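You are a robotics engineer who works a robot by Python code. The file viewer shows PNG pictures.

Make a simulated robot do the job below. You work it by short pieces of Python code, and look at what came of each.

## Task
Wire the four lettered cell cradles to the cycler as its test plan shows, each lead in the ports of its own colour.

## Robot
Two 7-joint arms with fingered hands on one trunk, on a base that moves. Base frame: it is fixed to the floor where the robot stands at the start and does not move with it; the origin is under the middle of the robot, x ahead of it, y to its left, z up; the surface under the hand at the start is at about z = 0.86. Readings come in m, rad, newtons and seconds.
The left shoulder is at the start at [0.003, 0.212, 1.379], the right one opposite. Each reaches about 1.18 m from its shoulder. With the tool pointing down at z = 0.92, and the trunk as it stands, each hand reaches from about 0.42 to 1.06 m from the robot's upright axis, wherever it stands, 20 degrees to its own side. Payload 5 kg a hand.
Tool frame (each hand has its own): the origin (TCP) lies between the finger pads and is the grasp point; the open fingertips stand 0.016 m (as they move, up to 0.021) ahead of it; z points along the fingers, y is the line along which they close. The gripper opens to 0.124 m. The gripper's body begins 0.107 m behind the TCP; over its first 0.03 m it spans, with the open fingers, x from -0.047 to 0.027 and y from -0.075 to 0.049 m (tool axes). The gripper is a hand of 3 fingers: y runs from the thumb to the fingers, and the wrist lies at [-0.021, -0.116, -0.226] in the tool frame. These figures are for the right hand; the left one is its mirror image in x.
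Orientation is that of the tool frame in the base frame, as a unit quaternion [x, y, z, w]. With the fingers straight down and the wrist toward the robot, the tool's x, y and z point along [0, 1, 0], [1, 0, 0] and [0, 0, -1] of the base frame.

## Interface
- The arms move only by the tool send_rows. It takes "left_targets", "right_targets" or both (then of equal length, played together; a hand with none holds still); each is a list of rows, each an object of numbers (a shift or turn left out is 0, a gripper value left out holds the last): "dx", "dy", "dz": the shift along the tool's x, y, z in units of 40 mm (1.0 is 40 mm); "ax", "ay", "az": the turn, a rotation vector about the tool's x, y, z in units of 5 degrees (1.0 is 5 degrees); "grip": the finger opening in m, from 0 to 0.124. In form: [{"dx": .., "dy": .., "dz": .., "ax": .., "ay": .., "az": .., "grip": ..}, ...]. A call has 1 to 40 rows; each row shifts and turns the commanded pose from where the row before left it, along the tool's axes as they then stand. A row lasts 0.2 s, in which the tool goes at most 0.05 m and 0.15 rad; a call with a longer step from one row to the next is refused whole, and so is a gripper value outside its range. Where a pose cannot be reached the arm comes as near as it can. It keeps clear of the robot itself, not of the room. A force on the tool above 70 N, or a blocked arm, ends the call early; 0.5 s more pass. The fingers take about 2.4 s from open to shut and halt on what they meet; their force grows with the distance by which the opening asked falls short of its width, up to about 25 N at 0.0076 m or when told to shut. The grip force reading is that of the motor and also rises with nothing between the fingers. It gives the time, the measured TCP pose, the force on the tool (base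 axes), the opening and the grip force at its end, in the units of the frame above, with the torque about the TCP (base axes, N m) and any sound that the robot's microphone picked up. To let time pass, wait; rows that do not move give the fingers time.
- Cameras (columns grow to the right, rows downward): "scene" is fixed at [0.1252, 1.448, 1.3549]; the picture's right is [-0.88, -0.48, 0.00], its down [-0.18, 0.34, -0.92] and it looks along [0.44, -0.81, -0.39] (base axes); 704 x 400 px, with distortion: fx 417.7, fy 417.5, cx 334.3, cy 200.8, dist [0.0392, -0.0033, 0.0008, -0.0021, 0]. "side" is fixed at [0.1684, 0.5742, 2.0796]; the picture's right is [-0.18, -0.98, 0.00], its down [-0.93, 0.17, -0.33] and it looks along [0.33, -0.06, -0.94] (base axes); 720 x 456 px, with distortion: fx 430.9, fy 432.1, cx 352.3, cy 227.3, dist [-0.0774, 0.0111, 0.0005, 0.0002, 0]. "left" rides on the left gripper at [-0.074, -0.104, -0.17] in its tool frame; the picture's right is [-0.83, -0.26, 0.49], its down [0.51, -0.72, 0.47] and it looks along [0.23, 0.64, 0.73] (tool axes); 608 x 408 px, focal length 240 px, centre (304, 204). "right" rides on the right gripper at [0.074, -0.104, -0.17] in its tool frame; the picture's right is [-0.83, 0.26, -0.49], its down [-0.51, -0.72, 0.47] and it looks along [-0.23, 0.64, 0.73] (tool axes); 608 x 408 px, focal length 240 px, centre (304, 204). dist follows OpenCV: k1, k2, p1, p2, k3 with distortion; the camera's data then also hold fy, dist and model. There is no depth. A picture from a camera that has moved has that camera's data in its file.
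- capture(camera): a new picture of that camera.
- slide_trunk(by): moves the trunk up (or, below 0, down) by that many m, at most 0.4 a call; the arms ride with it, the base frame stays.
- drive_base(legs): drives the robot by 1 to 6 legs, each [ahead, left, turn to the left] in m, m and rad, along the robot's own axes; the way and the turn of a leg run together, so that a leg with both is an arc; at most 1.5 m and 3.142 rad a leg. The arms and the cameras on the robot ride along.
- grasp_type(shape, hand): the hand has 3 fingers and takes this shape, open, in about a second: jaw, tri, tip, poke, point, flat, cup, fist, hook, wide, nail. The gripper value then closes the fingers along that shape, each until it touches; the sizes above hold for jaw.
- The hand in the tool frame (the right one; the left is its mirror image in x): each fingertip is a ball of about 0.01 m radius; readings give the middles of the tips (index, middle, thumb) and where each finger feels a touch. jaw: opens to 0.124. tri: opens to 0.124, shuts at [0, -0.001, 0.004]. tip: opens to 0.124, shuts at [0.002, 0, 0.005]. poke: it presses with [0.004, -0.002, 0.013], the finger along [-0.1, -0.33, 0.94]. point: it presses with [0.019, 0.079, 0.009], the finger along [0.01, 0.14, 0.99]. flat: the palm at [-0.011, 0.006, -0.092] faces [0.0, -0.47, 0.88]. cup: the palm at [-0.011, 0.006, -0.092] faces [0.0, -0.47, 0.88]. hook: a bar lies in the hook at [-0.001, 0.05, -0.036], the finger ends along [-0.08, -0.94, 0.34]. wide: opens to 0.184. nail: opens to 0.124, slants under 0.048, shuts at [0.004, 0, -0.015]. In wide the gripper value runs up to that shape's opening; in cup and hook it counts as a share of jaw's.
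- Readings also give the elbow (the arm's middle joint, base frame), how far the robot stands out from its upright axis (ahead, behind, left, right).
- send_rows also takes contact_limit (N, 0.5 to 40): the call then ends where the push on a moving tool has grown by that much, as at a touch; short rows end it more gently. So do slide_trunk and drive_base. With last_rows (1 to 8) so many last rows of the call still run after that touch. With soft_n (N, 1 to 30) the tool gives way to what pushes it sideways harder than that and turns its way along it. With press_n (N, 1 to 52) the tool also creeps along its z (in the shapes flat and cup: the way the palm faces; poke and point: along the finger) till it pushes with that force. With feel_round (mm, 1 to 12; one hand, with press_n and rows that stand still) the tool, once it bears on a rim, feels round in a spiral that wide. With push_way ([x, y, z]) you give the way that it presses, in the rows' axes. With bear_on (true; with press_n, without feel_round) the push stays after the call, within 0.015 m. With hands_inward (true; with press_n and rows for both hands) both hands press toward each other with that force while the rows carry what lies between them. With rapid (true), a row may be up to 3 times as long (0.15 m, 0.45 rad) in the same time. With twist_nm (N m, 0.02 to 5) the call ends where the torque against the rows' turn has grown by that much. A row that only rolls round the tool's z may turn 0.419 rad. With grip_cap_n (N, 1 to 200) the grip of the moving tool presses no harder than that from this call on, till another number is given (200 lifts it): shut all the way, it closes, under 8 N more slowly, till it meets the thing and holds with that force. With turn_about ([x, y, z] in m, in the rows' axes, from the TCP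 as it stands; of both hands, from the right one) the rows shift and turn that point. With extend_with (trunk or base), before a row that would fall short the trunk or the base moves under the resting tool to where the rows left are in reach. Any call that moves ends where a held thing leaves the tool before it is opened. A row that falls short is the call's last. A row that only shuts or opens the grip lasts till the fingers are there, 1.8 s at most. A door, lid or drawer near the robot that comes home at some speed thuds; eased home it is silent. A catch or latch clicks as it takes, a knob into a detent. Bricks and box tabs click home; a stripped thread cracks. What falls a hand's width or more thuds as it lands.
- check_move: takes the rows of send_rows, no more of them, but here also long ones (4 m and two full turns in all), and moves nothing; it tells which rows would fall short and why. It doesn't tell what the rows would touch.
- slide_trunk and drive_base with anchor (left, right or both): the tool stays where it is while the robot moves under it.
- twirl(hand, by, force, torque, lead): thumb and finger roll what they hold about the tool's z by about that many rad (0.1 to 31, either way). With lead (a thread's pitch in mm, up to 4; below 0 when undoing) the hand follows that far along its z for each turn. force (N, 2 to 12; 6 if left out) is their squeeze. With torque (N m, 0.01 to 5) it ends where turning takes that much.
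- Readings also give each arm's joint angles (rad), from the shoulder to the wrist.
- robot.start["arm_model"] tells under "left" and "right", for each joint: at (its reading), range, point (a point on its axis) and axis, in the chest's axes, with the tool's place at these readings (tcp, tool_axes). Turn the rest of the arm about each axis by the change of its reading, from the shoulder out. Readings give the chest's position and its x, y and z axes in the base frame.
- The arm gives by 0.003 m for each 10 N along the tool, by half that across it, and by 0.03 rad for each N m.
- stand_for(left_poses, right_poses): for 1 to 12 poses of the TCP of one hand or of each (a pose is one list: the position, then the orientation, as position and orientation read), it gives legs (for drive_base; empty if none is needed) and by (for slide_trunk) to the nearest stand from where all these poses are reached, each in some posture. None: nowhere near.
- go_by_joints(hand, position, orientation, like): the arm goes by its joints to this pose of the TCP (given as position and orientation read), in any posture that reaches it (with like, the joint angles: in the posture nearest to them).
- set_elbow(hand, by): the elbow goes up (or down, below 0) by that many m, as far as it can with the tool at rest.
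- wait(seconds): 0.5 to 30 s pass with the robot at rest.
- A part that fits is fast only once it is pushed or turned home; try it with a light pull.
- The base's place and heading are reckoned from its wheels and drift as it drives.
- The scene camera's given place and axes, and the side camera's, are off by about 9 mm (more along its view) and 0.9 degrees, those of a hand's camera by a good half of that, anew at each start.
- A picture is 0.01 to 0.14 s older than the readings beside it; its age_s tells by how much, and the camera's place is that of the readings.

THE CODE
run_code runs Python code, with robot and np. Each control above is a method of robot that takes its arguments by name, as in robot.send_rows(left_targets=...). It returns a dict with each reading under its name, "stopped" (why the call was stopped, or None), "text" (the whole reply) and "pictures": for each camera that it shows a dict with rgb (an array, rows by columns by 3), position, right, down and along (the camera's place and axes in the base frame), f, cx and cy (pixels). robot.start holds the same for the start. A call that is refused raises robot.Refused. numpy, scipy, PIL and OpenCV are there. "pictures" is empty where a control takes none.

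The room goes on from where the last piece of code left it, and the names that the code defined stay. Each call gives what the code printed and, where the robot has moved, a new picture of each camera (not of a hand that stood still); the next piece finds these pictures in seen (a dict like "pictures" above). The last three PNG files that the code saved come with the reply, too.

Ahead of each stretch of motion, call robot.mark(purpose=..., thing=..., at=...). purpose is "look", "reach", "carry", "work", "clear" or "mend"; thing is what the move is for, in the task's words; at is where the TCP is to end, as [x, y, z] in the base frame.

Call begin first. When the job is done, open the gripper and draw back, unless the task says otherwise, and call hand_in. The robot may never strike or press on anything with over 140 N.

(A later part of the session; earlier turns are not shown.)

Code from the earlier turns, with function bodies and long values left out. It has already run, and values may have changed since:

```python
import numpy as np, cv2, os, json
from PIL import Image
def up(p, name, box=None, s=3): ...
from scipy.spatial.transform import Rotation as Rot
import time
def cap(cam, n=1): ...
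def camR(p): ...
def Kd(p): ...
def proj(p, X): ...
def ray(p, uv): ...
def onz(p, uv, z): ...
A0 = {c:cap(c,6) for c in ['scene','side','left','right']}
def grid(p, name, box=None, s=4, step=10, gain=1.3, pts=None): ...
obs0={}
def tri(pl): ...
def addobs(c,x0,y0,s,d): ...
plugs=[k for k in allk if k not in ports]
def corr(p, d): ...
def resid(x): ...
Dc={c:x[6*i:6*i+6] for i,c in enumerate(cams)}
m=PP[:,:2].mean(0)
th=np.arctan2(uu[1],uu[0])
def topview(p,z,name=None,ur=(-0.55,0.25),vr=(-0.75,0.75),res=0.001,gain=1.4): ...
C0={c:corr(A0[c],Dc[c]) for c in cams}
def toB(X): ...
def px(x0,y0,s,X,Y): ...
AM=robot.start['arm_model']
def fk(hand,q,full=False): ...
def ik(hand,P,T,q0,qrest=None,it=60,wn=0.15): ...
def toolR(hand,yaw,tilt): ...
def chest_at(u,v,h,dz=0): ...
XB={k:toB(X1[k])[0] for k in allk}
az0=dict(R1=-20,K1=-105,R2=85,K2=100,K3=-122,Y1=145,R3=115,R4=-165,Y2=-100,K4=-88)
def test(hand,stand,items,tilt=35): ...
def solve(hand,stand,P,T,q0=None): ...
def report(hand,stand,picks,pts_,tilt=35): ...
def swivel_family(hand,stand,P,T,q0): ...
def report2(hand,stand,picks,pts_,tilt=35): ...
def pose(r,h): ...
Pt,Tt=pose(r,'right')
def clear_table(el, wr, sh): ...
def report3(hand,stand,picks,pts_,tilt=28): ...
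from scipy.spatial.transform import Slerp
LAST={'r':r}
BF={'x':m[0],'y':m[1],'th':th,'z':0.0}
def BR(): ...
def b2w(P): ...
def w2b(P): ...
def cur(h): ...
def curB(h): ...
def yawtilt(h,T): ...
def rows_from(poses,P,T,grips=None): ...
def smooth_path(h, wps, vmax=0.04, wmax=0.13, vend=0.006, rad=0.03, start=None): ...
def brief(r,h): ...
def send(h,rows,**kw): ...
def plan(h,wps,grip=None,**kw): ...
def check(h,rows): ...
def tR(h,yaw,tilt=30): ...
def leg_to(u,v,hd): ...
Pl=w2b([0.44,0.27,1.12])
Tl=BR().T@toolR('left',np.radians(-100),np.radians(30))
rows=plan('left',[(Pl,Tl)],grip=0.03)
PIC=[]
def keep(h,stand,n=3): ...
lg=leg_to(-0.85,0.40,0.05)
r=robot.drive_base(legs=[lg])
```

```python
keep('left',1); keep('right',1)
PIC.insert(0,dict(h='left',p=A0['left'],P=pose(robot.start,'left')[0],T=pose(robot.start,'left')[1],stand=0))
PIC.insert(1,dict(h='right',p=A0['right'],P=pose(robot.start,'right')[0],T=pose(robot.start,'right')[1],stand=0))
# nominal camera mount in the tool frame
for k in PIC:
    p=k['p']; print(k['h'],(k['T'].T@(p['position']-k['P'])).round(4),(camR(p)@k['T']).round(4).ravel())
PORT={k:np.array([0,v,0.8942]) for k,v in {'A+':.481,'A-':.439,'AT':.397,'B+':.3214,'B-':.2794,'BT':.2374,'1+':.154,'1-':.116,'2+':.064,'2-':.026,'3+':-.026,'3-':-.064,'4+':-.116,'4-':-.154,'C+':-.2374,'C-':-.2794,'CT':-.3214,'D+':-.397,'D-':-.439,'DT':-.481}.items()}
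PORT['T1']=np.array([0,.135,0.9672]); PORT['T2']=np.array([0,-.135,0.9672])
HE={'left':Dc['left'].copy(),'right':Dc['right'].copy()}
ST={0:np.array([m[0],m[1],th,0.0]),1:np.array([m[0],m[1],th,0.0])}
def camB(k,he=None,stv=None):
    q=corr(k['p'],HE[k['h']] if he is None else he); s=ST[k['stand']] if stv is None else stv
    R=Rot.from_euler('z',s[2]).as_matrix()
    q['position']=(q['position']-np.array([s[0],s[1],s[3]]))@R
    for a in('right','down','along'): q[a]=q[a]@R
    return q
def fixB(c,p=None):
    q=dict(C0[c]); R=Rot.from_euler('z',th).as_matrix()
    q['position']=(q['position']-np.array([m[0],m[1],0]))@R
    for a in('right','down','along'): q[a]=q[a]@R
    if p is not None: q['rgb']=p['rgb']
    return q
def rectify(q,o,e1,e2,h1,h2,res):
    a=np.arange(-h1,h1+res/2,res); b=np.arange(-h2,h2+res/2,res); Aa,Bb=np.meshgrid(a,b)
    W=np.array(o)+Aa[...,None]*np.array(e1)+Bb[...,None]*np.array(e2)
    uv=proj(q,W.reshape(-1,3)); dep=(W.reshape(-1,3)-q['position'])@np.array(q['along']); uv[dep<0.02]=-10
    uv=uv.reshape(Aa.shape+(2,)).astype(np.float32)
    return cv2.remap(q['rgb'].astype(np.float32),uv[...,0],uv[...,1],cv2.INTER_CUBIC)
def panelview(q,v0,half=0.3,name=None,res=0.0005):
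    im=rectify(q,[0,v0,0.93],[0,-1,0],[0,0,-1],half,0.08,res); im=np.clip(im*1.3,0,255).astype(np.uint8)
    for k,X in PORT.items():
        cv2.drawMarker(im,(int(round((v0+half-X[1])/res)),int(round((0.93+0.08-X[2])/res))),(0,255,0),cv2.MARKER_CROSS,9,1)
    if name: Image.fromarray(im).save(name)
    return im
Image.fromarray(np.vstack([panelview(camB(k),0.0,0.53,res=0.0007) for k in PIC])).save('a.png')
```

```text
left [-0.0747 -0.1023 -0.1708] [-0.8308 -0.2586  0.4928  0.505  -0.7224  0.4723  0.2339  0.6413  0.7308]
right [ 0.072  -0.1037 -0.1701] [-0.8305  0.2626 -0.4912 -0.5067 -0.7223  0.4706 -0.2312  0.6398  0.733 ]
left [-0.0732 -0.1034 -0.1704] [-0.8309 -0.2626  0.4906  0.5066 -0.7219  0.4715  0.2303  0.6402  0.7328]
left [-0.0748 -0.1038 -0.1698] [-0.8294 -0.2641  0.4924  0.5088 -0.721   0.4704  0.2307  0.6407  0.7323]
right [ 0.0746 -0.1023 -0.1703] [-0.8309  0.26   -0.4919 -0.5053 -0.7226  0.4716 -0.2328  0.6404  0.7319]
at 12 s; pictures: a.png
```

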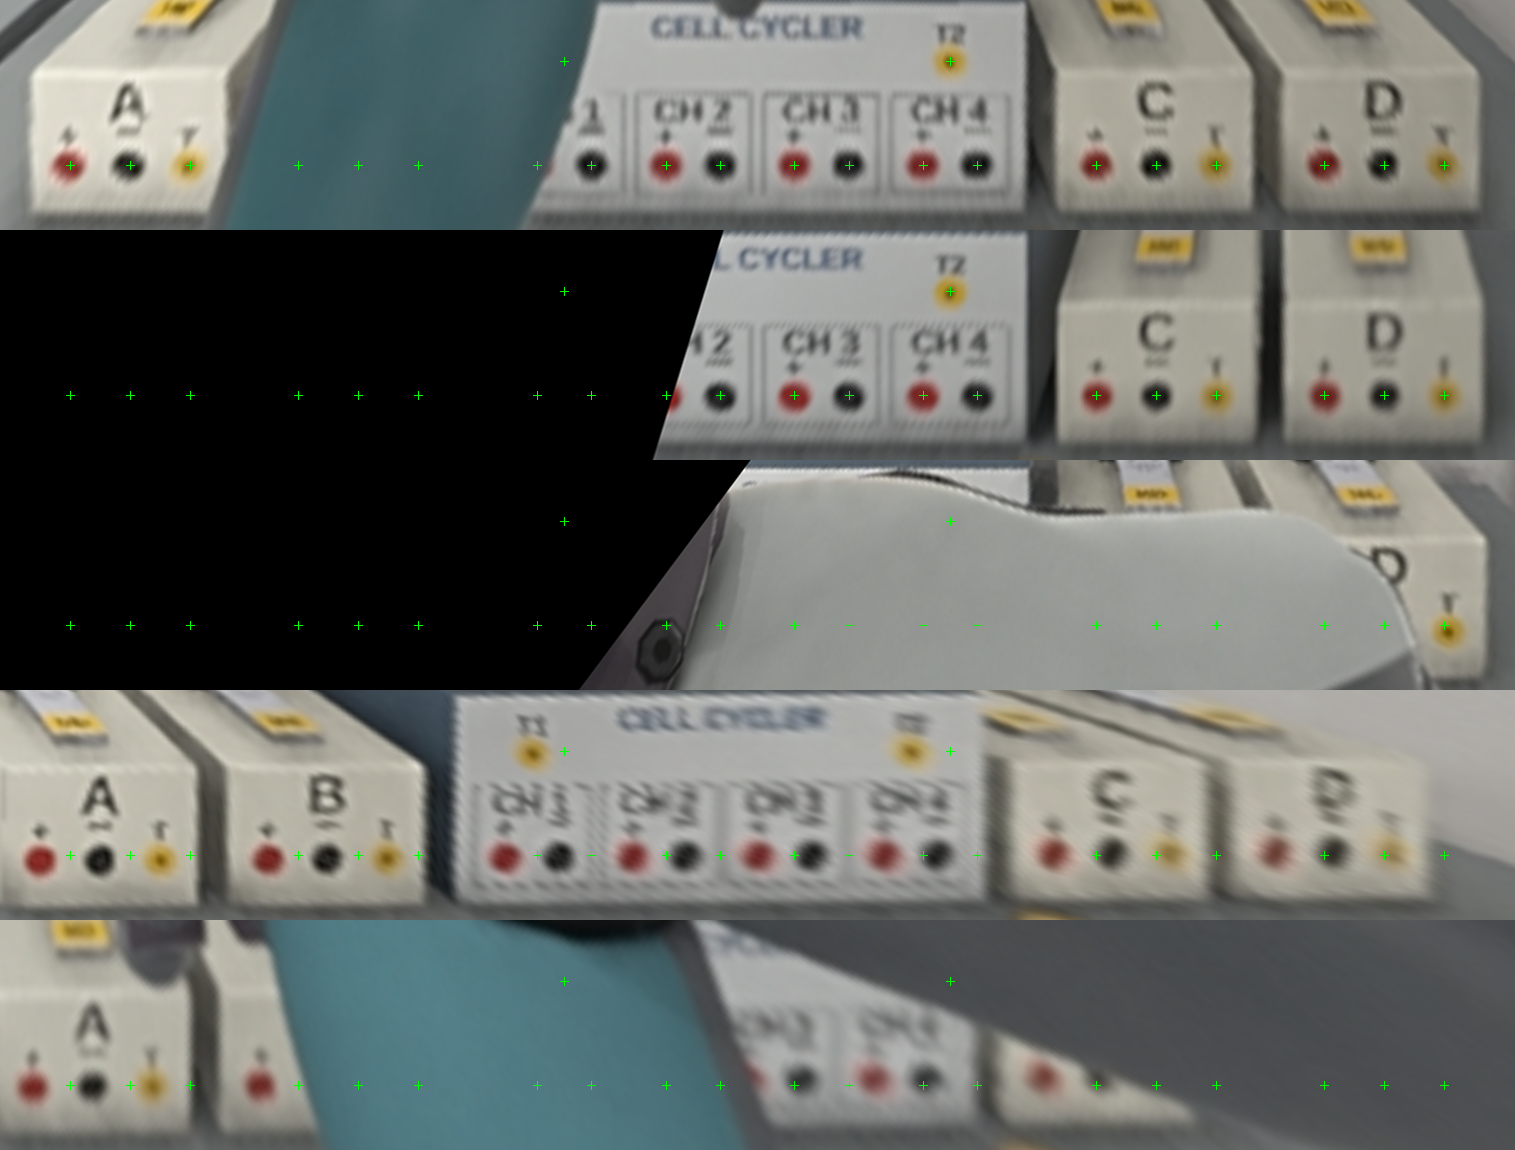

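```python
def orth(R):
    u,s_,vt=np.linalg.svd(R); return u@vt
MNT={'left':(np.array([-0.074,-0.1035,-0.170]),orth(np.array([[-0.8303,-0.2617,0.4919],[0.5067,-0.7220,0.4711],[0.2319,0.6405,0.7321]])))}
MNT['right']=(MNT['left'][0]*[-1,1,1],np.array([[1,-1,-1],[-1,1,1],[-1,1,1]])*MNT['left'][1])
def tcp_avg(k):
    c,Rm=MNT[k['h']]; T2=camR(k['p']).T@Rm
    T=orth(k['T']+T2); P=(k['P']+(np.array(k['p']['position'])-T@c))/2
    return P,T
def camT(h,p=None,he=None):
    # camera in the tool frame
    c,Rm=MNT[h]; q=dict(position=c,right=Rm[0],down=Rm[1],along=Rm[2],f=240.2,cx=304.0+CXY[0],cy=204.0+CXY[1])
    if p is not None: q['rgb']=p['rgb']
    return corr(q,HE[h] if he is None else he)
CXY=[0.0,0.0]
def tcpB(k,stv=None,dk=None):
    if 'PT' not in k: k['PT']=tcp_avg(k)
    P,T=k['PT']; s_=ST[k['stand']] if stv is None else stv; R=Rot.from_euler('z',s_[2]).as_matrix()
    P=(P-np.array([s_[0],s_[1],s_[3]]))@R; T=R.T@T
    dk=k.get('dk',np.zeros(6)) if dk is None else dk
    return P+dk[3:],Rot.from_rotvec(dk[:3]).as_matrix()@T
def camB(k,he=None,stv=None,dk=None):
    P,T=tcpB(k,stv,dk); q=camT(k['h'],k['p'],he)
    q['position']=P+T@q['position']
    for a in('right','down','along'): q[a]=T@q[a]
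    return q
RD=0.011
def find_ports(q,search=0.006,off=(0,0),thr=0.86,skip=(),verbose=False):
    out={}; res=0.0005; hw=0.0145
    for k,X in PORT.items():
        if k in skip: continue
        X=X+np.array([0,off[0],off[1]]); uv=proj(q,X)[0]; d=X-q['position']
        if d@q['along']<0.05 or not(8<uv[0]<q['rgb'].shape[1]-8 and 8<uv[1]<q['rgb'].shape[0]-8) or d[0]<0.02: continue
        im=rectify(q,X,[0,-1,0],[0,0,-1],hw+search,hw+search,res)
        # blur of the picture carried into the panel plane
        Jm=(proj(q,[X+[0,-res,0],X+[0,0,-res]])-uv).T; Ji=np.linalg.inv(Jm); Cv=Ji@Ji.T*0.9**2
        n=int(round(hw/res)); g=np.arange(-n-20,n+21); GX,GY=np.meshgrid(g,g)
        disc=np.clip(RD/res-np.hypot(GX,GY)+0.5,0,1).astype(np.float32)
        kk=np.arange(-20,21); KX,KY=np.meshgrid(kk,kk); Ci=np.linalg.inv(Cv)
        ker=np.exp(-0.5*(Ci[0,0]*KX**2+2*Ci[0,1]*KX*KY+Ci[1,1]*KY**2)).astype(np.float32); ker/=ker.sum()
        tm=cv2.filter2D(disc,-1,ker)[20:-20,20:-20]
        ch={'+':-im[...,1],'-':-im[...,1]}.get(k[1],-im[...,2])
        mask=(np.hypot(GX,GY)[20:-20,20:-20]<=n)&(np.hypot(GX,GY)[20:-20,20:-20]>=0.005/res)
        cc=cv2.matchTemplate(np.ascontiguousarray(ch),np.ascontiguousarray(tm),cv2.TM_CCOEFF_NORMED,mask=mask.astype(np.float32)); cc=np.nan_to_num(cc,posinf=0,neginf=0)
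        j,i=np.unravel_index(np.argmax(cc),cc.shape)
        if min(i,j)==0 or i==cc.shape[1]-1 or j==cc.shape[0]-1: continue
        di=0.5*(cc[j,i-1]-cc[j,i+1])/(cc[j,i-1]-2*cc[j,i]+cc[j,i+1]); dj=0.5*(cc[j-1,i]-cc[j+1,i])/(cc[j-1,i]-2*cc[j,i]+cc[j+1,i])
        col=im[j:j+2*n+1,i:i+2*n+1][(np.hypot(GX,GY)[20:-20,20:-20]<0.009/res)&mask].mean(0)
        good={'+':col[0]>1.3*col[1],'-':col.max()<90 and np.ptp(col)<25}.get(k[1],col[0]>1.3*col[2])
        c0=(cc.shape[0]-1)/2; Y=X+np.array([0,-(i+di-c0)*res,-(j+dj-c0)*res])
        if verbose: print('   ',k,'cc %.3f'%cc[j,i],good,((Y-PORT[k])[1:]*1000).round(1))
        if cc[j,i]>thr and good: out[k]=proj(q,Y)[0]
    return out
for i,k in enumerate(PIC):
    k['obs']=find_ports(camB(k),search=0.012,off=(0.026,0) if k['stand']==1 else (0,0),thr=0.93,verbose=(i==3)); print(i,k['h'],list(k['obs']))
FIX={c:dict(obs=find_ports(fixB(c,cap(c,4)),thr=0.9)) for c in('scene','side')}
print({c:list(FIX[c]['obs']) for c in FIX})
```

```text
0 left ['A+', 'A-', 'AT', '1-', '2+', '2-', '3+', '3-', '4+', '4-', 'C+', 'C-', 'CT', 'D+', 'D-', 'DT', 'T2']
1 right ['2-', '3+', '3-', '4+', '4-', 'C+', 'C-', 'CT', 'D+', 'D-', 'DT', 'T2']
2 left ['DT']
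    A+ cc 0.983 True [22.2 -3.9]
    A- cc 0.979 True [22.4 -3.6]
    AT cc 0.983 True [22.4 -3.3]
    B+ cc 0.978 True [22.2 -2.8]
    B- cc 0.974 True [23.4 -2.1]
    BT cc 0.970 True [23.5 -2.1]
    1+ cc 0.976 True [24.2 -1.3]
    1- cc 0.967 True [24.9 -0.9]
    2+ cc 0.966 True [25.3 -0.7]
    2- cc 0.956 True [26.5 -0.2]
    3+ cc 0.963 True [27.7  0. ]
    3- cc 0.954 True [28.7  0.4]
    4+ cc 0.972 True [29.8  0.7]
    4- cc 0.947 True [31.1  0.9]
    C+ cc 0.953 True [33.1  1.8]
    C- cc 0.936 True [34.6  2.2]
    CT cc 0.949 True [36.5  2. ]
    T1 cc 0.972 True [24.6 -1.3]
    T2 cc 0.940 True [30.2  0.4]
3 left ['A+', 'A-', 'AT', 'B+', 'B-', 'BT', '1+', '1-', '2+', '2-', '3+', '3-', '4+', '4-', 'C+', 'C-', 'CT', 'T1', 'T2']
4 right ['A+', 'A-', 'AT', 'B+', '3-', '4+', '4-', 'C+']
{'scene': ['A+', 'A-', 'AT', 'B+', 'B-', 'BT', '1+', '1-', '2+', '2-', '3+', '3-', '4+', '4-', 'C+', 'C-', 'CT', 'D+', 'D-', 'T1', 'T2'], 'side': ['A+', 'A-', 'AT', 'B+', 'B-', 'BT', '1+', '1-', '2+', '2-', '3+', '3-', '4+', '4-', 'C+', 'C-', 'CT', 'D+', 'D-', 'DT', 'T1', 'T2']}
at 12 s; pictures: none, as the robot has not moved
```

```python
CXY[:]=[-0.5,-0.5]
PORT0={k:v.copy() for k,v in PORT.items()}
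GR=['A','B','C','D']
PM=np.zeros(10)  # port model: dz row, dz T, dv of A..D, du of A..D
def portX(k,pm):
    X=PORT0[k].copy(); X[2]+=pm[0]+(pm[1] if k[0]=='T' else 0)
    if k[0] in GR: X[1]+=pm[2+GR.index(k[0])]; X[0]+=pm[6+GR.index(k[0])]
    return X
FC={c:np.zeros(6) for c in('scene','side')}
FB0={c:fixB(c) for c in FC}
def fixB(c,p=None,d=None):
    q=corr(FB0[c],FC[c] if d is None else d)
    if p is not None: q['rgb']=p['rgb']
    return q
def pj(q,X):
    if 'dist' in q: return proj(q,X)
    Xc=(np.atleast_2d(X)-q['position'])@np.array([q['right'],q['down'],q['along']]).T
    return Xc[:,:2]/Xc[:,2:]*q['f']+[q['cx'],q['cy']]
# landmarks on the bench (plug middles at the start), seen by hand
LM={k:XB[k].copy() for k in plugs}
for c in FC: FIX[c]['lm']={k:obs0[c][k] for k in plugs if k in obs0[c]}
PIC[0]['lm']={k:obs0['left'][k] for k in plugs if k in obs0['left']}; PIC[1]['lm']={k:obs0['right'][k] for k in plugs if k in obs0['right']}
from scipy.sparse import lil_matrix
def BA(verbose=True,use=None):
    pics=[k for k in (PIC if use is None else use) if len(k.get('obs',{}))+len(k.get('lm',{}))>0]; sts=sorted(ST); lms=list(LM)
    x0=np.r_[HE['left'],HE['right'],FC['scene'],FC['side'],PM,np.concatenate([ST[s_] for s_ in sts]),np.concatenate([LM[k] for k in lms]),np.concatenate([k.get('dk',np.zeros(6)) for k in pics])]
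    o1=34; o2=o1+4*len(sts); o3=o2+3*len(lms)
    def block(x,j):
        pm=x[24:34]; L=x[o2:o3].reshape(-1,3)
        if j<2:
            c=('scene','side')[j]; q=fixB(c,d=x[12+6*j:18+6*j]); k=FIX[c]; pr=x[12+6*j:18+6*j]/0.02
        elif j<2+len(pics):
            k=pics[j-2]; dk=x[o3+6*(j-2):o3+6*(j-1)]; i=sts.index(k['stand'])
            q=camB(k,x[0:6] if k['h']=='left' else x[6:12],x[o1+4*i:o1+4*i+4],dk); pr=dk/np.array([0.0013]*3+[0.0005]*3)
        else:
            return np.r_[x[0:3]/0.006,x[3:6]/0.003,x[6:9]/0.006,x[9:12]/0.003,pm/np.array([0.005,0.003]+[0.002]*4+[0.0003]*4),x[o1+3:o2:4]/0.0002,(L[:,2]-L[:,2].mean())/0.0004]
        rr=[pr]
        if k.get('obs'): rr.append(((pj(q,np.array([portX(n,pm) for n in k['obs']]))-np.array(list(k['obs'].values())))/0.15).ravel())
        if k.get('lm'): rr.append(((pj(q,L[[lms.index(n) for n in k['lm']]])-np.array(list(k['lm'].values())))/0.4).ravel())
        return np.concatenate(rr)
    nb=3+len(pics)
    def cols(j):
        if j==nb-1: return list(range(0,12))+list(range(24,o3))
        k=FIX[('scene','side')[j]] if j<2 else pics[j-2]
        c=list(range(24,34))+[o2+3*lms.index(n)+a for n in k.get('lm',{}) for a in range(3)]
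        if j<2: return c+list(range(12+6*j,18+6*j))
        i=sts.index(k['stand']); return c+list(range(0,6) if k['h']=='left' else range(6,12))+list(range(o1+4*i,o1+4*i+4))+list(range(o3+6*(j-2),o3+6*(j-1)))
    x=x0.copy()
    for it in range(4):
        H=np.eye(len(x))*1e-3; g=np.zeros(len(x)); rms=[]
        for j in range(nb):
            r0=block(x,j); c=cols(j); J=np.zeros((len(r0),len(c)))
            for a,ci in enumerate(c):
                x2=x.copy(); x2[ci]+=1e-6; J[:,a]=(block(x2,j)-r0)/1e-6
            w=np.ones(len(r0)) if it==0 else 1/np.sqrt(1+(r0/2.5)**2)
            H[np.ix_(c,c)]+=J.T@(J*w[:,None]); g[c]+=J.T@(w*r0); rms.append(np.sqrt(np.mean(r0**2)))
        x-=np.linalg.solve(H,g)
    sd=np.sqrt(np.diag(np.linalg.inv(H)))
    HE['left'],HE['right'],FC['scene'],FC['side']=x[0:6],x[6:12],x[12:18],x[18:24]; PM[:]=x[24:34]
    for i,s_ in enumerate(sts): ST[s_]=x[o1+4*i:o1+4*i+4]
    for i,n in enumerate(lms): LM[n]=x[o2+3*i:o2+3*i+3]
    for j,k in enumerate(pics): k['dk']=x[o3+6*j:o3+6*j+6]
    for n in PORT: PORT[n]=portX(n,PM)
    s_=ST[sts[-1]]; BF.update(x=s_[0],y=s_[1],th=s_[2],z=s_[3])
    if verbose:
        print('rms',np.round(rms,1))
        for i,h in enumerate(('left','right')): print(h,np.degrees(HE[h][:3]).round(2),(HE[h][3:]*1e3).round(1),'sd',np.degrees(sd[6*i:6*i+3]).round(2),(sd[6*i+3:6*i+6]*1e3).round(1))
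        print('PM',(PM*1e3).round(1),'sd z',round(sd[24]*1e3,1),'plug z',np.mean([LM[n][2] for n in lms]).round(4),'stand',s_.round(4),'sd',(sd[o2-4:o2]*1e3).round(1))
t0=time.time(); BA(); print(time.time()-t0)
x_,y_,h_=LAST['r']['robot x, y, heading']; print('robot',w2b([x_,y_,0]),h_-BF['th'])
for h in('left','right'): print(curB(h)[0],np.degrees(yawtilt(h,curB(h)[1])))
im=rectify(fixB('side',cap('side',4)),[-0.24,0.15,0.864],[0,-1,0],[-1,0,0],0.45,0.24,0.0006); Image.fromarray(np.clip(im*1.4,0,255).astype(np.uint8)).save('a.png')
```

```text
rms [0.4 0.4 0.4 0.5 0.3 0.3 0.3 0.4]
left [ 0.2  -0.13  0.29] [-1.4 -3.2 -2.9] sd [0.12 0.12 0.11] [2.  2.2 1.7]
right [0.45 0.01 0.06] [ 0.1  1.3 -2.2] sd [0.15 0.11 0.12] [1.8 2.2 1.8]
PM [-1.7  0.4  0.9  0.4 -0.5 -0.8 -0.   0.   0.1  0.1] sd z 1.7 plug z 0.8643 stand [0.7729 0.6745 0.3277 0.    ] sd [2.8 2.2 2.5 0.2]
0.7087726593017578
robot [-8.40639312e-01  4.19439895e-01 -1.54409251e-05] 0.037281082512835184
[-0.40794691  0.69862136  1.12148456] [-9.74153495e+01  3.00731736e+01  5.77628200e-02]
[-0.33929258  0.50258962  1.28748456] [92.25327309  0.         -0.        ]
at 12 s; pictures: a.png
```

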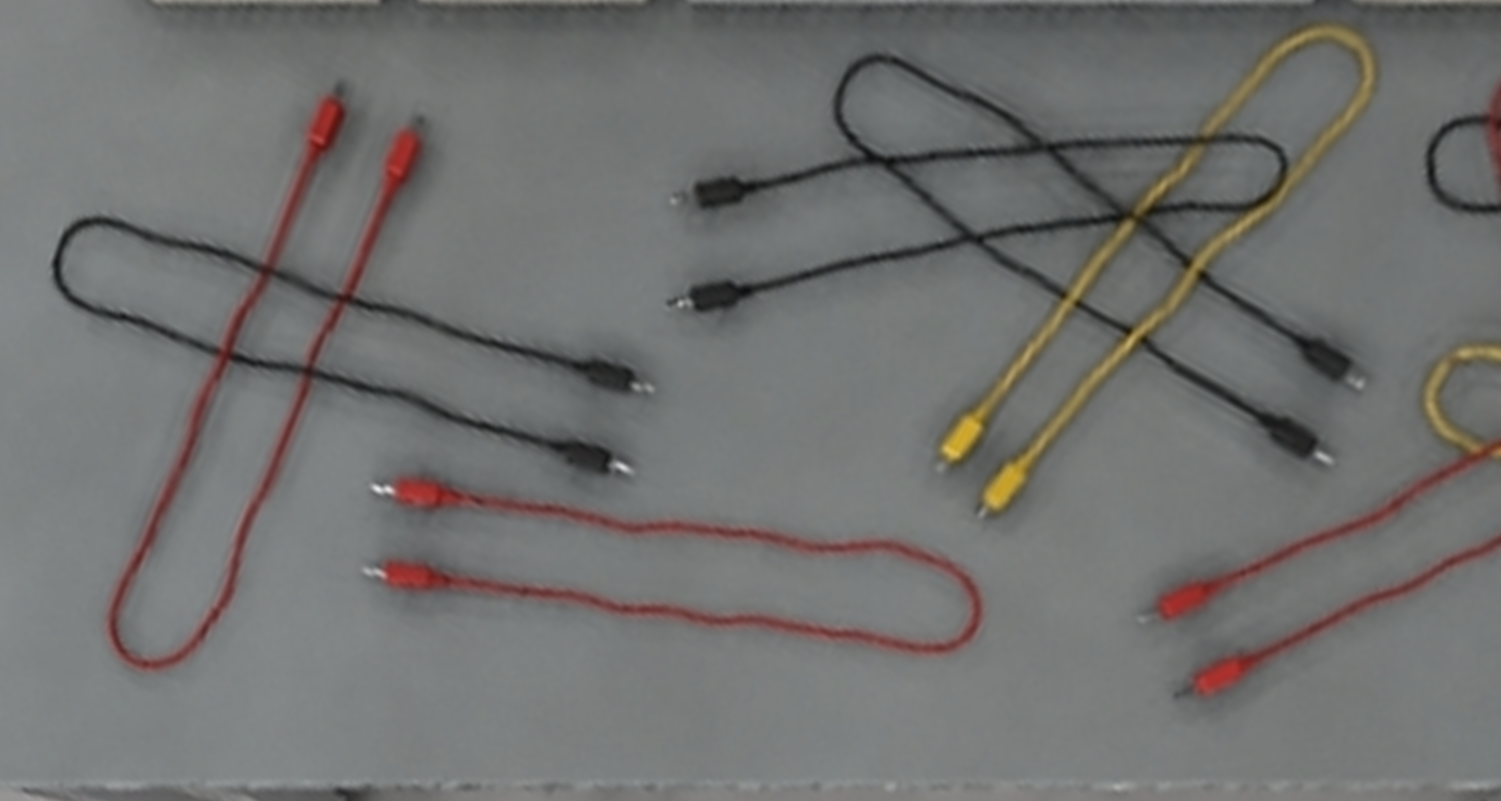

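```python
def chestB():
    r=LAST['r']; return w2b(r['chest position']), BR().T@np.array(r['chest axes']).T
def posture(h,P,T,elz,q0=None):
    x_,y_,h_=LAST['r']['robot x, y, heading']; b=w2b([x_,y_,0]); stand=(b[0],b[1],h_-BF['th'])
    q,e,mg,el,wr=solve(h,stand,np.array(P),T,q0)
    F=[f for f in swivel_family(h,stand,np.array(P),T,q) if f[1]>0.15 and f[0][5]<0]
    return min(F,key=lambda f:abs(f[2][2]-elz)+0.05*np.abs(f[0]-q).max())
Pg=np.array([-0.21,0.13,1.06]); Tg=tR('right',98,30)
f=posture('right',Pg,Tg,1.12); print(f)
robot.mark(purpose='reach',thing='black lead',at=[float(a) for a in b2w(Pg)])
try:
    r=robot.go_by_joints(hand='right',position=[float(a) for a in b2w(Pg)],orientation=[float(a) for a in Rot.from_matrix(BR()@Tg).as_quat()],like=[float(a) for a in f[0]])
    LAST['r']=r; brief(r,'right')
except robot.Refused as e: print('refused',e)
```

```text
(array([ 0.38572646,  0.90274816, -0.12344599,  1.92698256,  1.24193881,
       -1.17456371,  0.45416347]), np.float64(0.5862874388500212), array([-0.7006185 , -0.15787064,  1.10033187]))
t 21.4 right stopped None | B [-0.2092  0.1304  1.0606] yaw 98.0 tilt 30.2 roll -0.1 | F [-0.5 -0.2 -0.1] w 0.1189 gf 0.1 | q [0.401, 0.904, -0.143, 1.936, 1.234, -1.169, 0.475] el [-0.7  -0.17  1.1 ]
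at 21 s; pictures: scene, right, side
```

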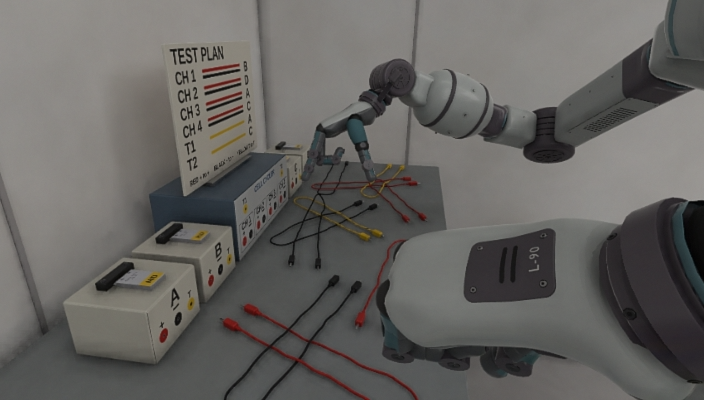

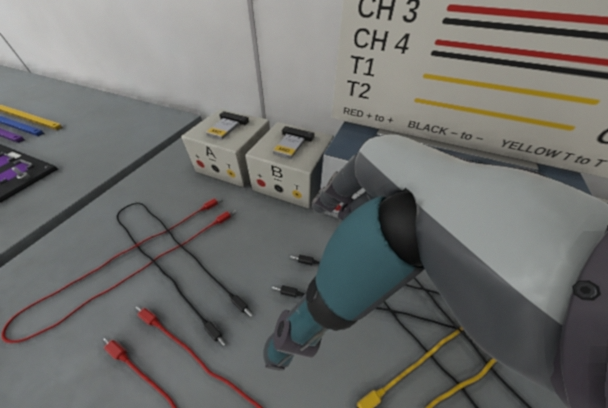

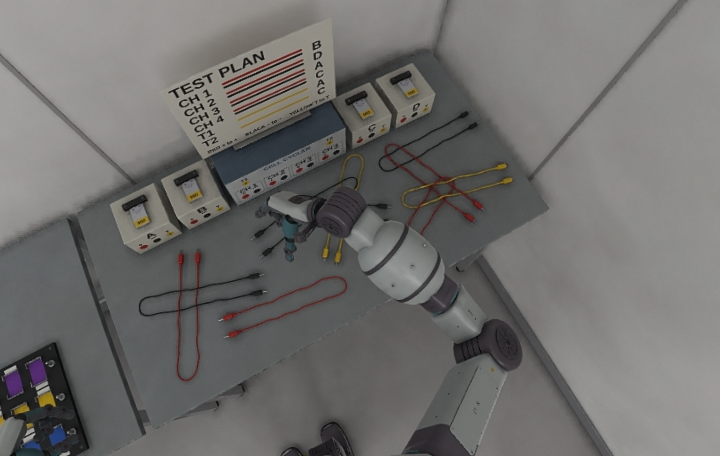

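```python
k=keep('right',1,4); k['obs']=find_ports(camB(k),thr=0.93,verbose=True)
BA()
grid(k['p'],'a.png',(95,290,175,370),14,step=10)
grid(k['p'],'b.png',(195,240,335,355),10,step=10,gain=1.7)
grid(k['p'],'c.png',(180,140,320,235),10,step=10)
```

```text
A+ cc 0.975 True [0.6 0.7]
    A- cc 0.965 True [1.  0.8]
    AT cc 0.983 True [0.9 0.4]
    B+ cc 0.984 True [1.  0.3]
    B- cc 0.978 True [0.9 0.1]
    BT cc 0.972 True [ 1.1 -0.2]
    1+ cc 0.334 True [3.6 1. ]
    4- cc 0.395 False [-0.7 -1.4]
    C+ cc 0.531 False [-5.2  2.1]
    T2 cc 0.017 False [3.7 2.5]
rms [0.4 0.4 0.4 0.5 0.3 0.3 0.3 0.3 0.4]
left [ 0.19 -0.11  0.3 ] [-1.4 -3.4 -3.6] sd [0.11 0.11 0.11] [1.8 2.1 1.5]
right [ 0.39 -0.01  0.03] [ 0.8  0.8 -3. ] sd [0.12 0.1  0.11] [1.7 2.1 1.5]
PM [-1.   0.4  0.8  0.4 -0.5 -0.7 -0.  -0.   0.1  0.1] sd z 1.2 plug z 0.8651 stand [0.7722 0.6743 0.3274 0.    ] sd [2.5 1.8 2.4 0.2]
at 21 s; pictures: a.png, b.png, c.png
```

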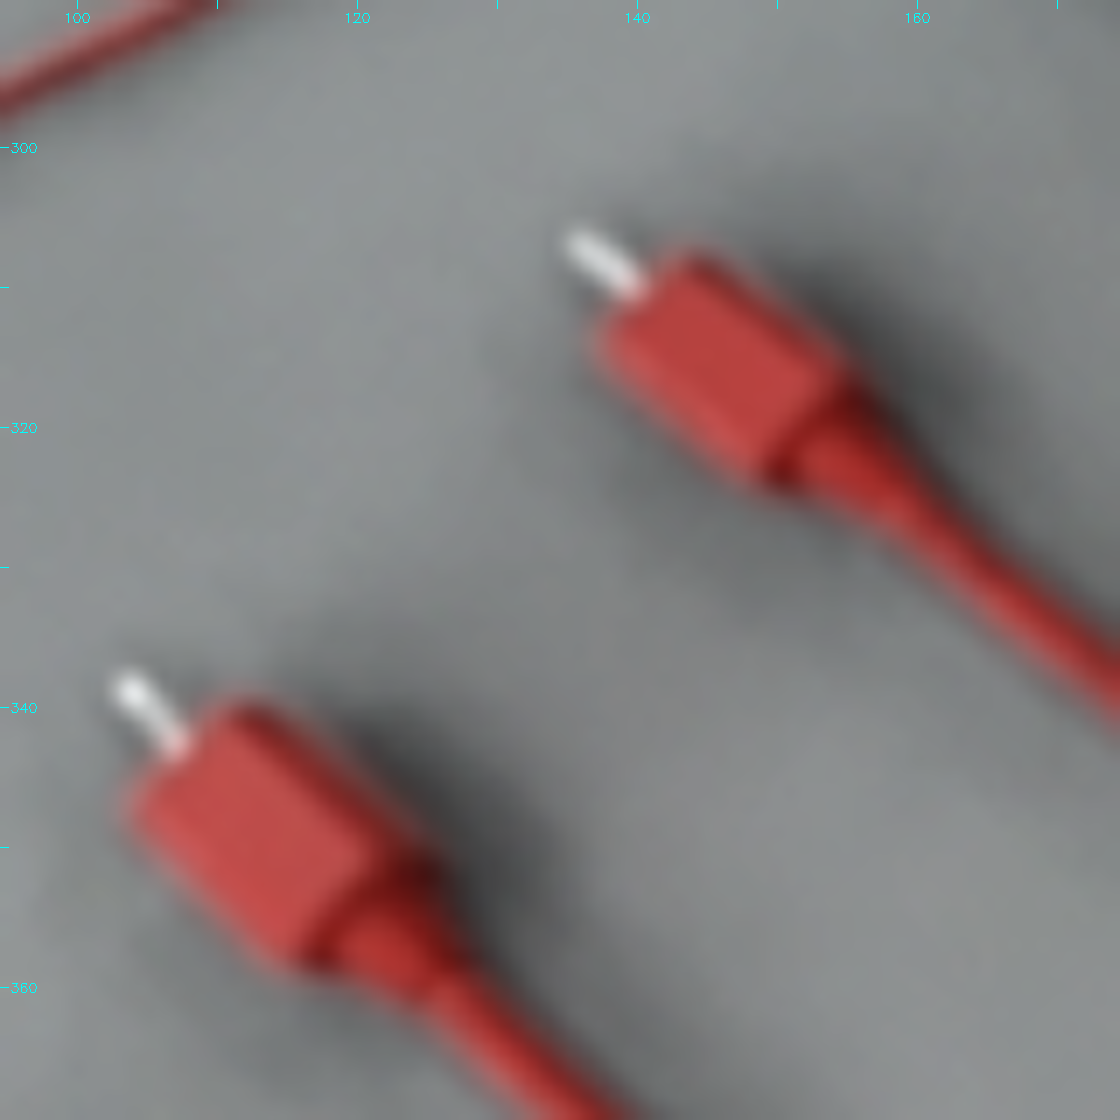

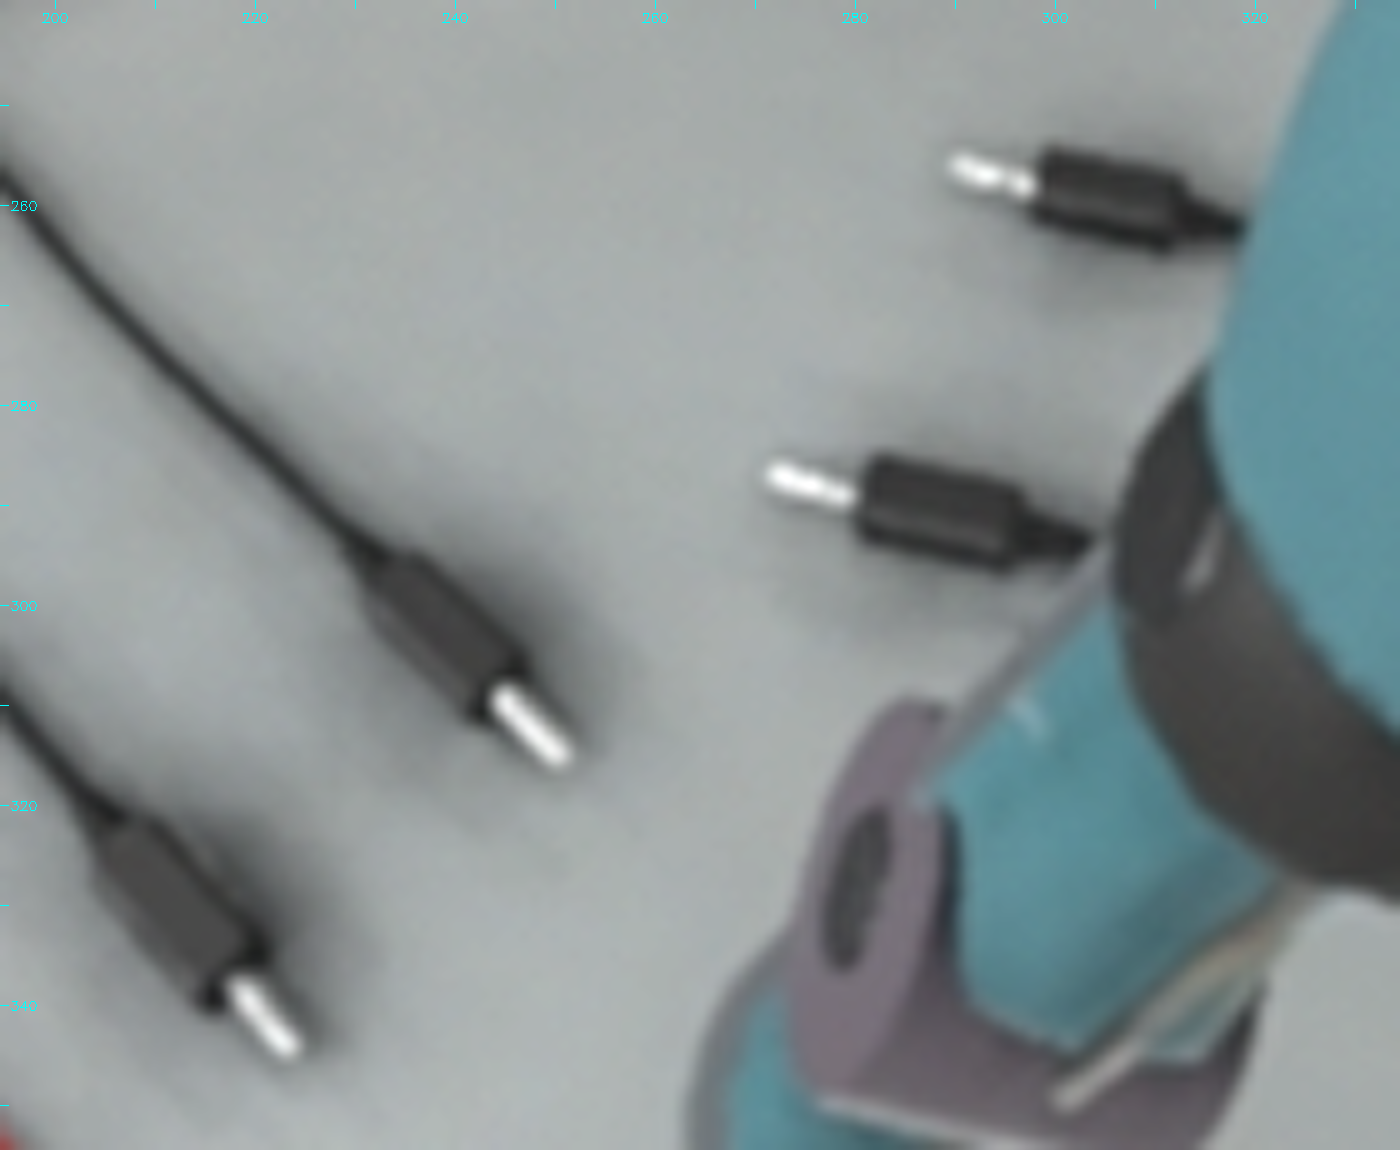

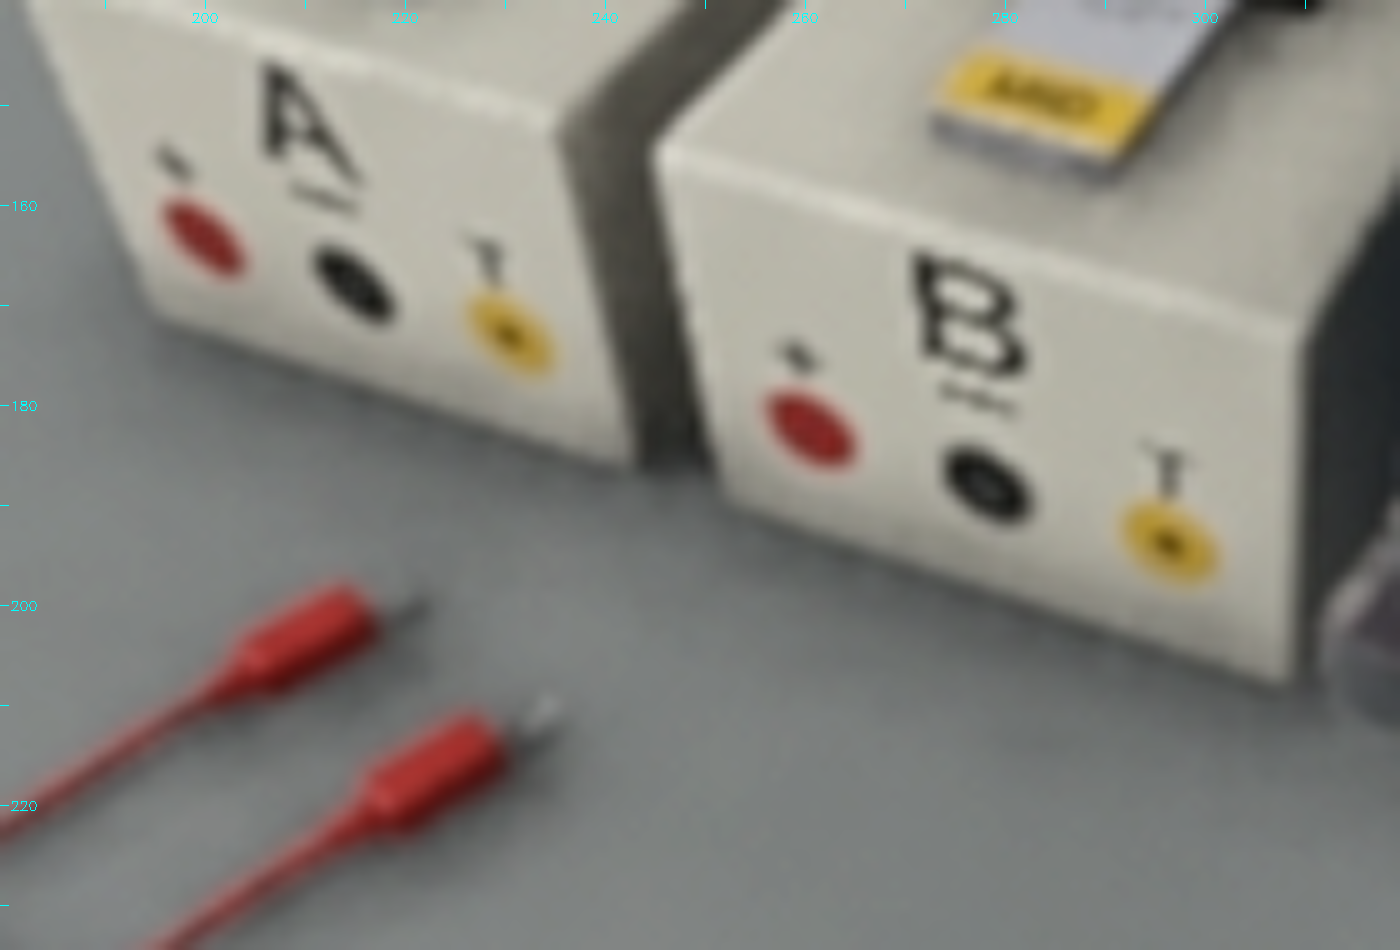

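```python
DIM=dict(L=0.025,W=0.0135,H=0.0135,Lp=0.015,rp=0.0022,Ls=0.012,r1=0.0045,r2=0.003)
SS=8
def plugR(yaw,pitch=0,roll=0): return Rot.from_euler('ZYX',[yaw,-pitch,roll]).as_matrix()
_a=np.linspace(0,2*np.pi,14,endpoint=False); _c=np.c_[np.zeros(14),np.cos(_a),np.sin(_a)]
def parts(q,P,R,D):
    L,W,H=D['L']/2,D['W']/2,D['H']/2; cam=R.T@(q['position']-P); out=[]
    pin=np.vstack([_c*D['rp']+[L,0,0],_c*D['rp']+[L+D['Lp']-0.0012,0,0],_c*D['rp']*0.6+[L+D['Lp'],0,0]])
    boot=np.vstack([_c*D['r1']+[-L,0,0],_c*D['r2']+[-L-D['Ls'],0,0]])
    cord=np.vstack([_c*0.002+[-L-D['Ls'],0,0],_c*0.002+[-L-D['Ls']-0.012,0,0]])
    faces=[]; hs=[L,W,H]
    for ax in range(3):
        for sg in(1,-1):
            if cam[ax]*sg>hs[ax]:
                o=[a for a in range(3) if a!=ax]; F=np.zeros((4,3)); F[:,ax]=sg*hs[ax]
                F[:,o[0]]=np.array([1,1,-1,-1])*hs[o[0]]; F[:,o[1]]=np.array([1,-1,-1,1])*hs[o[1]]; faces.append((ax,F))
    seq=([(3,pin)] if cam[0]<=L else [])+([(4,cord),(4,boot)] if cam[0]>=-L else [])+faces+([(3,pin)] if cam[0]>L else [])+([(4,boot),(4,cord)] if cam[0]<-L else [])
    return [(j,pj(q,X@R.T+P)) for j,X in seq]
def render(q,P,R,box,D=None,blur=0.75):
    D=D or DIM; x0,y0,x1,y1=box; lab=np.zeros(((y1-y0)*SS,(x1-x0)*SS),np.uint8)
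    for j,uv in parts(q,P,R,D):
        pts=((uv-[x0,y0]+0.5)*SS-0.5).astype(np.float32); hull=cv2.convexHull(pts)[:,0]
        cv2.fillConvexPoly(lab,np.round(hull*16).astype(np.int32),j+1,cv2.LINE_8,4)
    return np.stack([cv2.GaussianBlur(cv2.resize((lab==j+1).astype(np.float32),(x1-x0,y1-y0),interpolation=cv2.INTER_AREA),(0,0),blur) for j in range(5)],-1)
def roi(q,P,R,mg=5):
    uv=np.vstack([u for j,u in parts(q,P,R,DIM)]); H_,W_=q['rgb'].shape[:2]
    return (int(max(uv[:,0].min()-mg,0)),int(max(uv[:,1].min()-mg,0)),int(min(uv[:,0].max()+mg+1,W_)),int(min(uv[:,1].max()+mg+1,H_)))
def photo_res(q,P,R,box,msk,D=None,blur=0.75,w=None):
    A_=render(q,P,R,box,D,blur); x0,y0,x1,y1=box; I=q['rgb'][y0:y1,x0:x1].astype(np.float32); bg=1-A_.sum(-1)
    ppm=q['f']/np.linalg.norm(P-q['position']); gy,gx=np.mgrid[-1:1:(y1-y0)*1j,-1:1:(x1-x0)*1j]
    sh=cv2.GaussianBlur(A_[...,:3].sum(-1),(0,0),max(0.005*ppm,1.5),borderType=cv2.BORDER_CONSTANT); sy,sx=np.gradient(sh)
    B=np.concatenate([A_,np.stack([bg,bg*gx,bg*gy,bg*sh,bg*sx,bg*sy],-1)],-1)[msk]; Y=I[msk]
    if w is not None: B=B*w[:,None]; Y=Y*w[:,None]
    cf=np.linalg.solve(B.T@B+1e-3*np.eye(B.shape[1]),B.T@Y)
    return (B@cf-Y)
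def band(q,P,R,box,px_=3):
    return cv2.dilate((render(q,P,R,box).sum(-1)>0.4).astype(np.uint8),cv2.getStructuringElement(cv2.MORPH_ELLIPSE,(2*px_+1,2*px_+1)))>0
def gn(f,x,steps,it=8):
    x=np.array(x,float); steps=np.array(steps,float); r0=f(x); lam=1e-3
    for _ in range(it):
        J=np.stack([(f(x+np.eye(len(x))[i]*steps[i])-f(x-np.eye(len(x))[i]*steps[i]))/2 for i in range(len(x))],1)
        H=J.T@J
        for t in range(5):
            d=-np.linalg.solve(H+lam*np.diag(np.diag(H))+1e-9*np.eye(len(x)),J.T@r0); d*=min(1,10/max(np.abs(d).max(),1e-9))
            r1=f(x+d*steps)
            if r1@r1<r0@r0: x=x+d*steps; r0=r1; lam*=0.3; break
            lam=lam*10+0.01
        else: break
        if np.abs(d).max()<0.05: break
    return x,r0,np.sqrt(np.diag(np.linalg.inv(H+1e-9*np.eye(len(x)))))*steps
def overlay(q,poses,box,s=10,gain=1.5,extra=None):
    x0,y0,x1,y1=[int(b) for b in box]; x0=max(x0,0); y0=max(y0,0); im=grid(q,None,(x0,y0,x1,y1),s,step=10,gain=gain)
    for P,R in poses:
        for j,uv in parts(q,P,R,DIM):
            if j==4: continue
            hull=cv2.convexHull(((uv-[x0,y0]+0.5)*s-0.5).astype(np.float32))[:,0]
            cv2.polylines(im,[np.round(hull).astype(np.int32)],True,(0,255,0),1,cv2.LINE_AA)
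    if extra is not None:
        for X in extra:
            uv=(pj(q,X)-[x0,y0]+0.5)*s-0.5
            if len(uv)==1: cv2.drawMarker(im,tuple(int(round(a)) for a in uv[0]),(255,0,255),cv2.MARKER_CROSS,11,1)
            else: cv2.polylines(im,[np.round(uv).astype(np.int32)],True,(255,0,255),1,cv2.LINE_AA)
    return im
ZP=0.8655
def fit_table(qs,P,yaw,z=None,rounds=2):
    x=np.r_[P[:2],yaw]; z=ZP if z is None else z
    for _ in range(rounds):
        P0=np.r_[x[:2],z]; R0=plugR(x[2]); bs=[roi(q,P0,R0,6) for q in qs]; ms=[band(q,P0,R0,b) for q,b in zip(qs,bs)]
        x,r_,sd=gn(lambda x:np.concatenate([photo_res(q,np.r_[x[:2],z],plugR(x[2]),b,mk).ravel() for q,b,mk in zip(qs,bs,ms)]),x,[3e-4,3e-4,0.02])
    return np.r_[x[:2],z],x[2],np.sqrt(np.mean(r_**2))
q=camB(PIC[-1]); PL={}
sel=['R1a','R1b','K1a','K1b','R2a','R2b','K2a','K2b']
for n in sel:
    PL[n]=fit_table([q],LM[n],np.radians(az0[n[:2]])); print(n,PL[n][0].round(4),np.degrees(PL[n][1]).round(1),PL[n][2].round(1),((PL[n][0]-LM[n])*1e3).round(1))
keys=['L','W','H','Lp','rp','Ls','r1']
for rep in range(3):
    bs={n:roi(q,PL[n][0],plugR(PL[n][1]),6) for n in sel}; ms={n:band(q,PL[n][0],plugR(PL[n][1]),bs[n]) for n in sel}
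    def fd(x):
        D=dict(DIM); D.update(zip(keys,x[:-1])); return np.concatenate([photo_res(q,PL[n][0],plugR(PL[n][1]),bs[n],ms[n],D,x[-1]).ravel() for n in sel])
    xd,r_,sd=gn(fd,[DIM[a] for a in keys]+[0.75],[4e-4]*len(keys)+[0.05]); DIM.update(zip(keys,xd[:-1])); print((xd[:-1]*1e3).round(2),xd[-1],np.sqrt(np.mean(r_**2)))
    for n in sel: PL[n]=fit_table([q],PL[n][0],PL[n][1],rounds=1)
Image.fromarray(overlay(q,[(PL[n][0],plugR(PL[n][1])) for n in sel],(95,245,325,370),7)).save('a.png')
for n in sel: print(n,PL[n][0].round(4),np.degrees(PL[n][1]).round(1),PL[n][2].round(1),((PL[n][0]-LM[n])*1e3).round(1))
```

```text
R1a [-0.075   0.4034  0.8655] -20.0 7.9 [-1.2 -0.8  0.5]
R1b [-0.0942  0.3577  0.8655] -19.7 8.1 [-1.1  0.3  0.5]
K1a [-0.2259  0.2334  0.8655] -107.6 7.2 [-0.3  0.5  0.5]
K1b [-0.2738  0.2466  0.8655] -108.1 9.3 [0.2 0.2 0.5]
R2a [-0.2957  0.3476  0.8655] 83.7 10.1 [-0.1 -2.   0.5]
R2b [-0.3452  0.3541  0.8655] 84.1 12.2 [-0.  -1.   0.4]
K2a [-0.1162  0.1691  0.8655] 99.5 9.6 [-0.7 -0.3  0.4]
K2b [-0.1784  0.1724  0.8655] 100.6 8.2 [-0.8  0.   0.5]
[25.35 10.02 11.62 15.2   0.76 16.4   3.87] 0.9122249555024797 7.828987022722557
[25.88 10.08 11.78 16.07  0.43 21.66  3.02] 0.9783654194022627 7.869594331344638
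[26.52  9.85 11.53 17.69  0.58 27.32  2.79] 1.0621277284742252 7.781637308943594
R1a [-0.0768  0.4038  0.8655] -20.7 7.5 [-3.  -0.4  0.5]
R1b [-0.0955  0.3573  0.8655] -21.6 7.0 [-2.4 -0.   0.5]
K1a [-0.2252  0.2362  0.8655] -107.4 7.1 [0.5 3.3 0.5]
K1b [-0.2734  0.2488  0.8655] -107.9 8.0 [0.6 2.4 0.5]
R2a [-0.2958  0.3476  0.8655] 83.2 9.8 [-0.2 -2.   0.5]
R2b [-0.3454  0.354   0.8655] 83.5 11.1 [-0.2 -1.2  0.4]
K2a [-0.116   0.1679  0.8655] 99.2 9.1 [-0.5 -1.5  0.4]
K2b [-0.1779  0.1716  0.8655] 101.0 9.6 [-0.4 -0.8  0.5]
at 21 s; pictures: a.png
```

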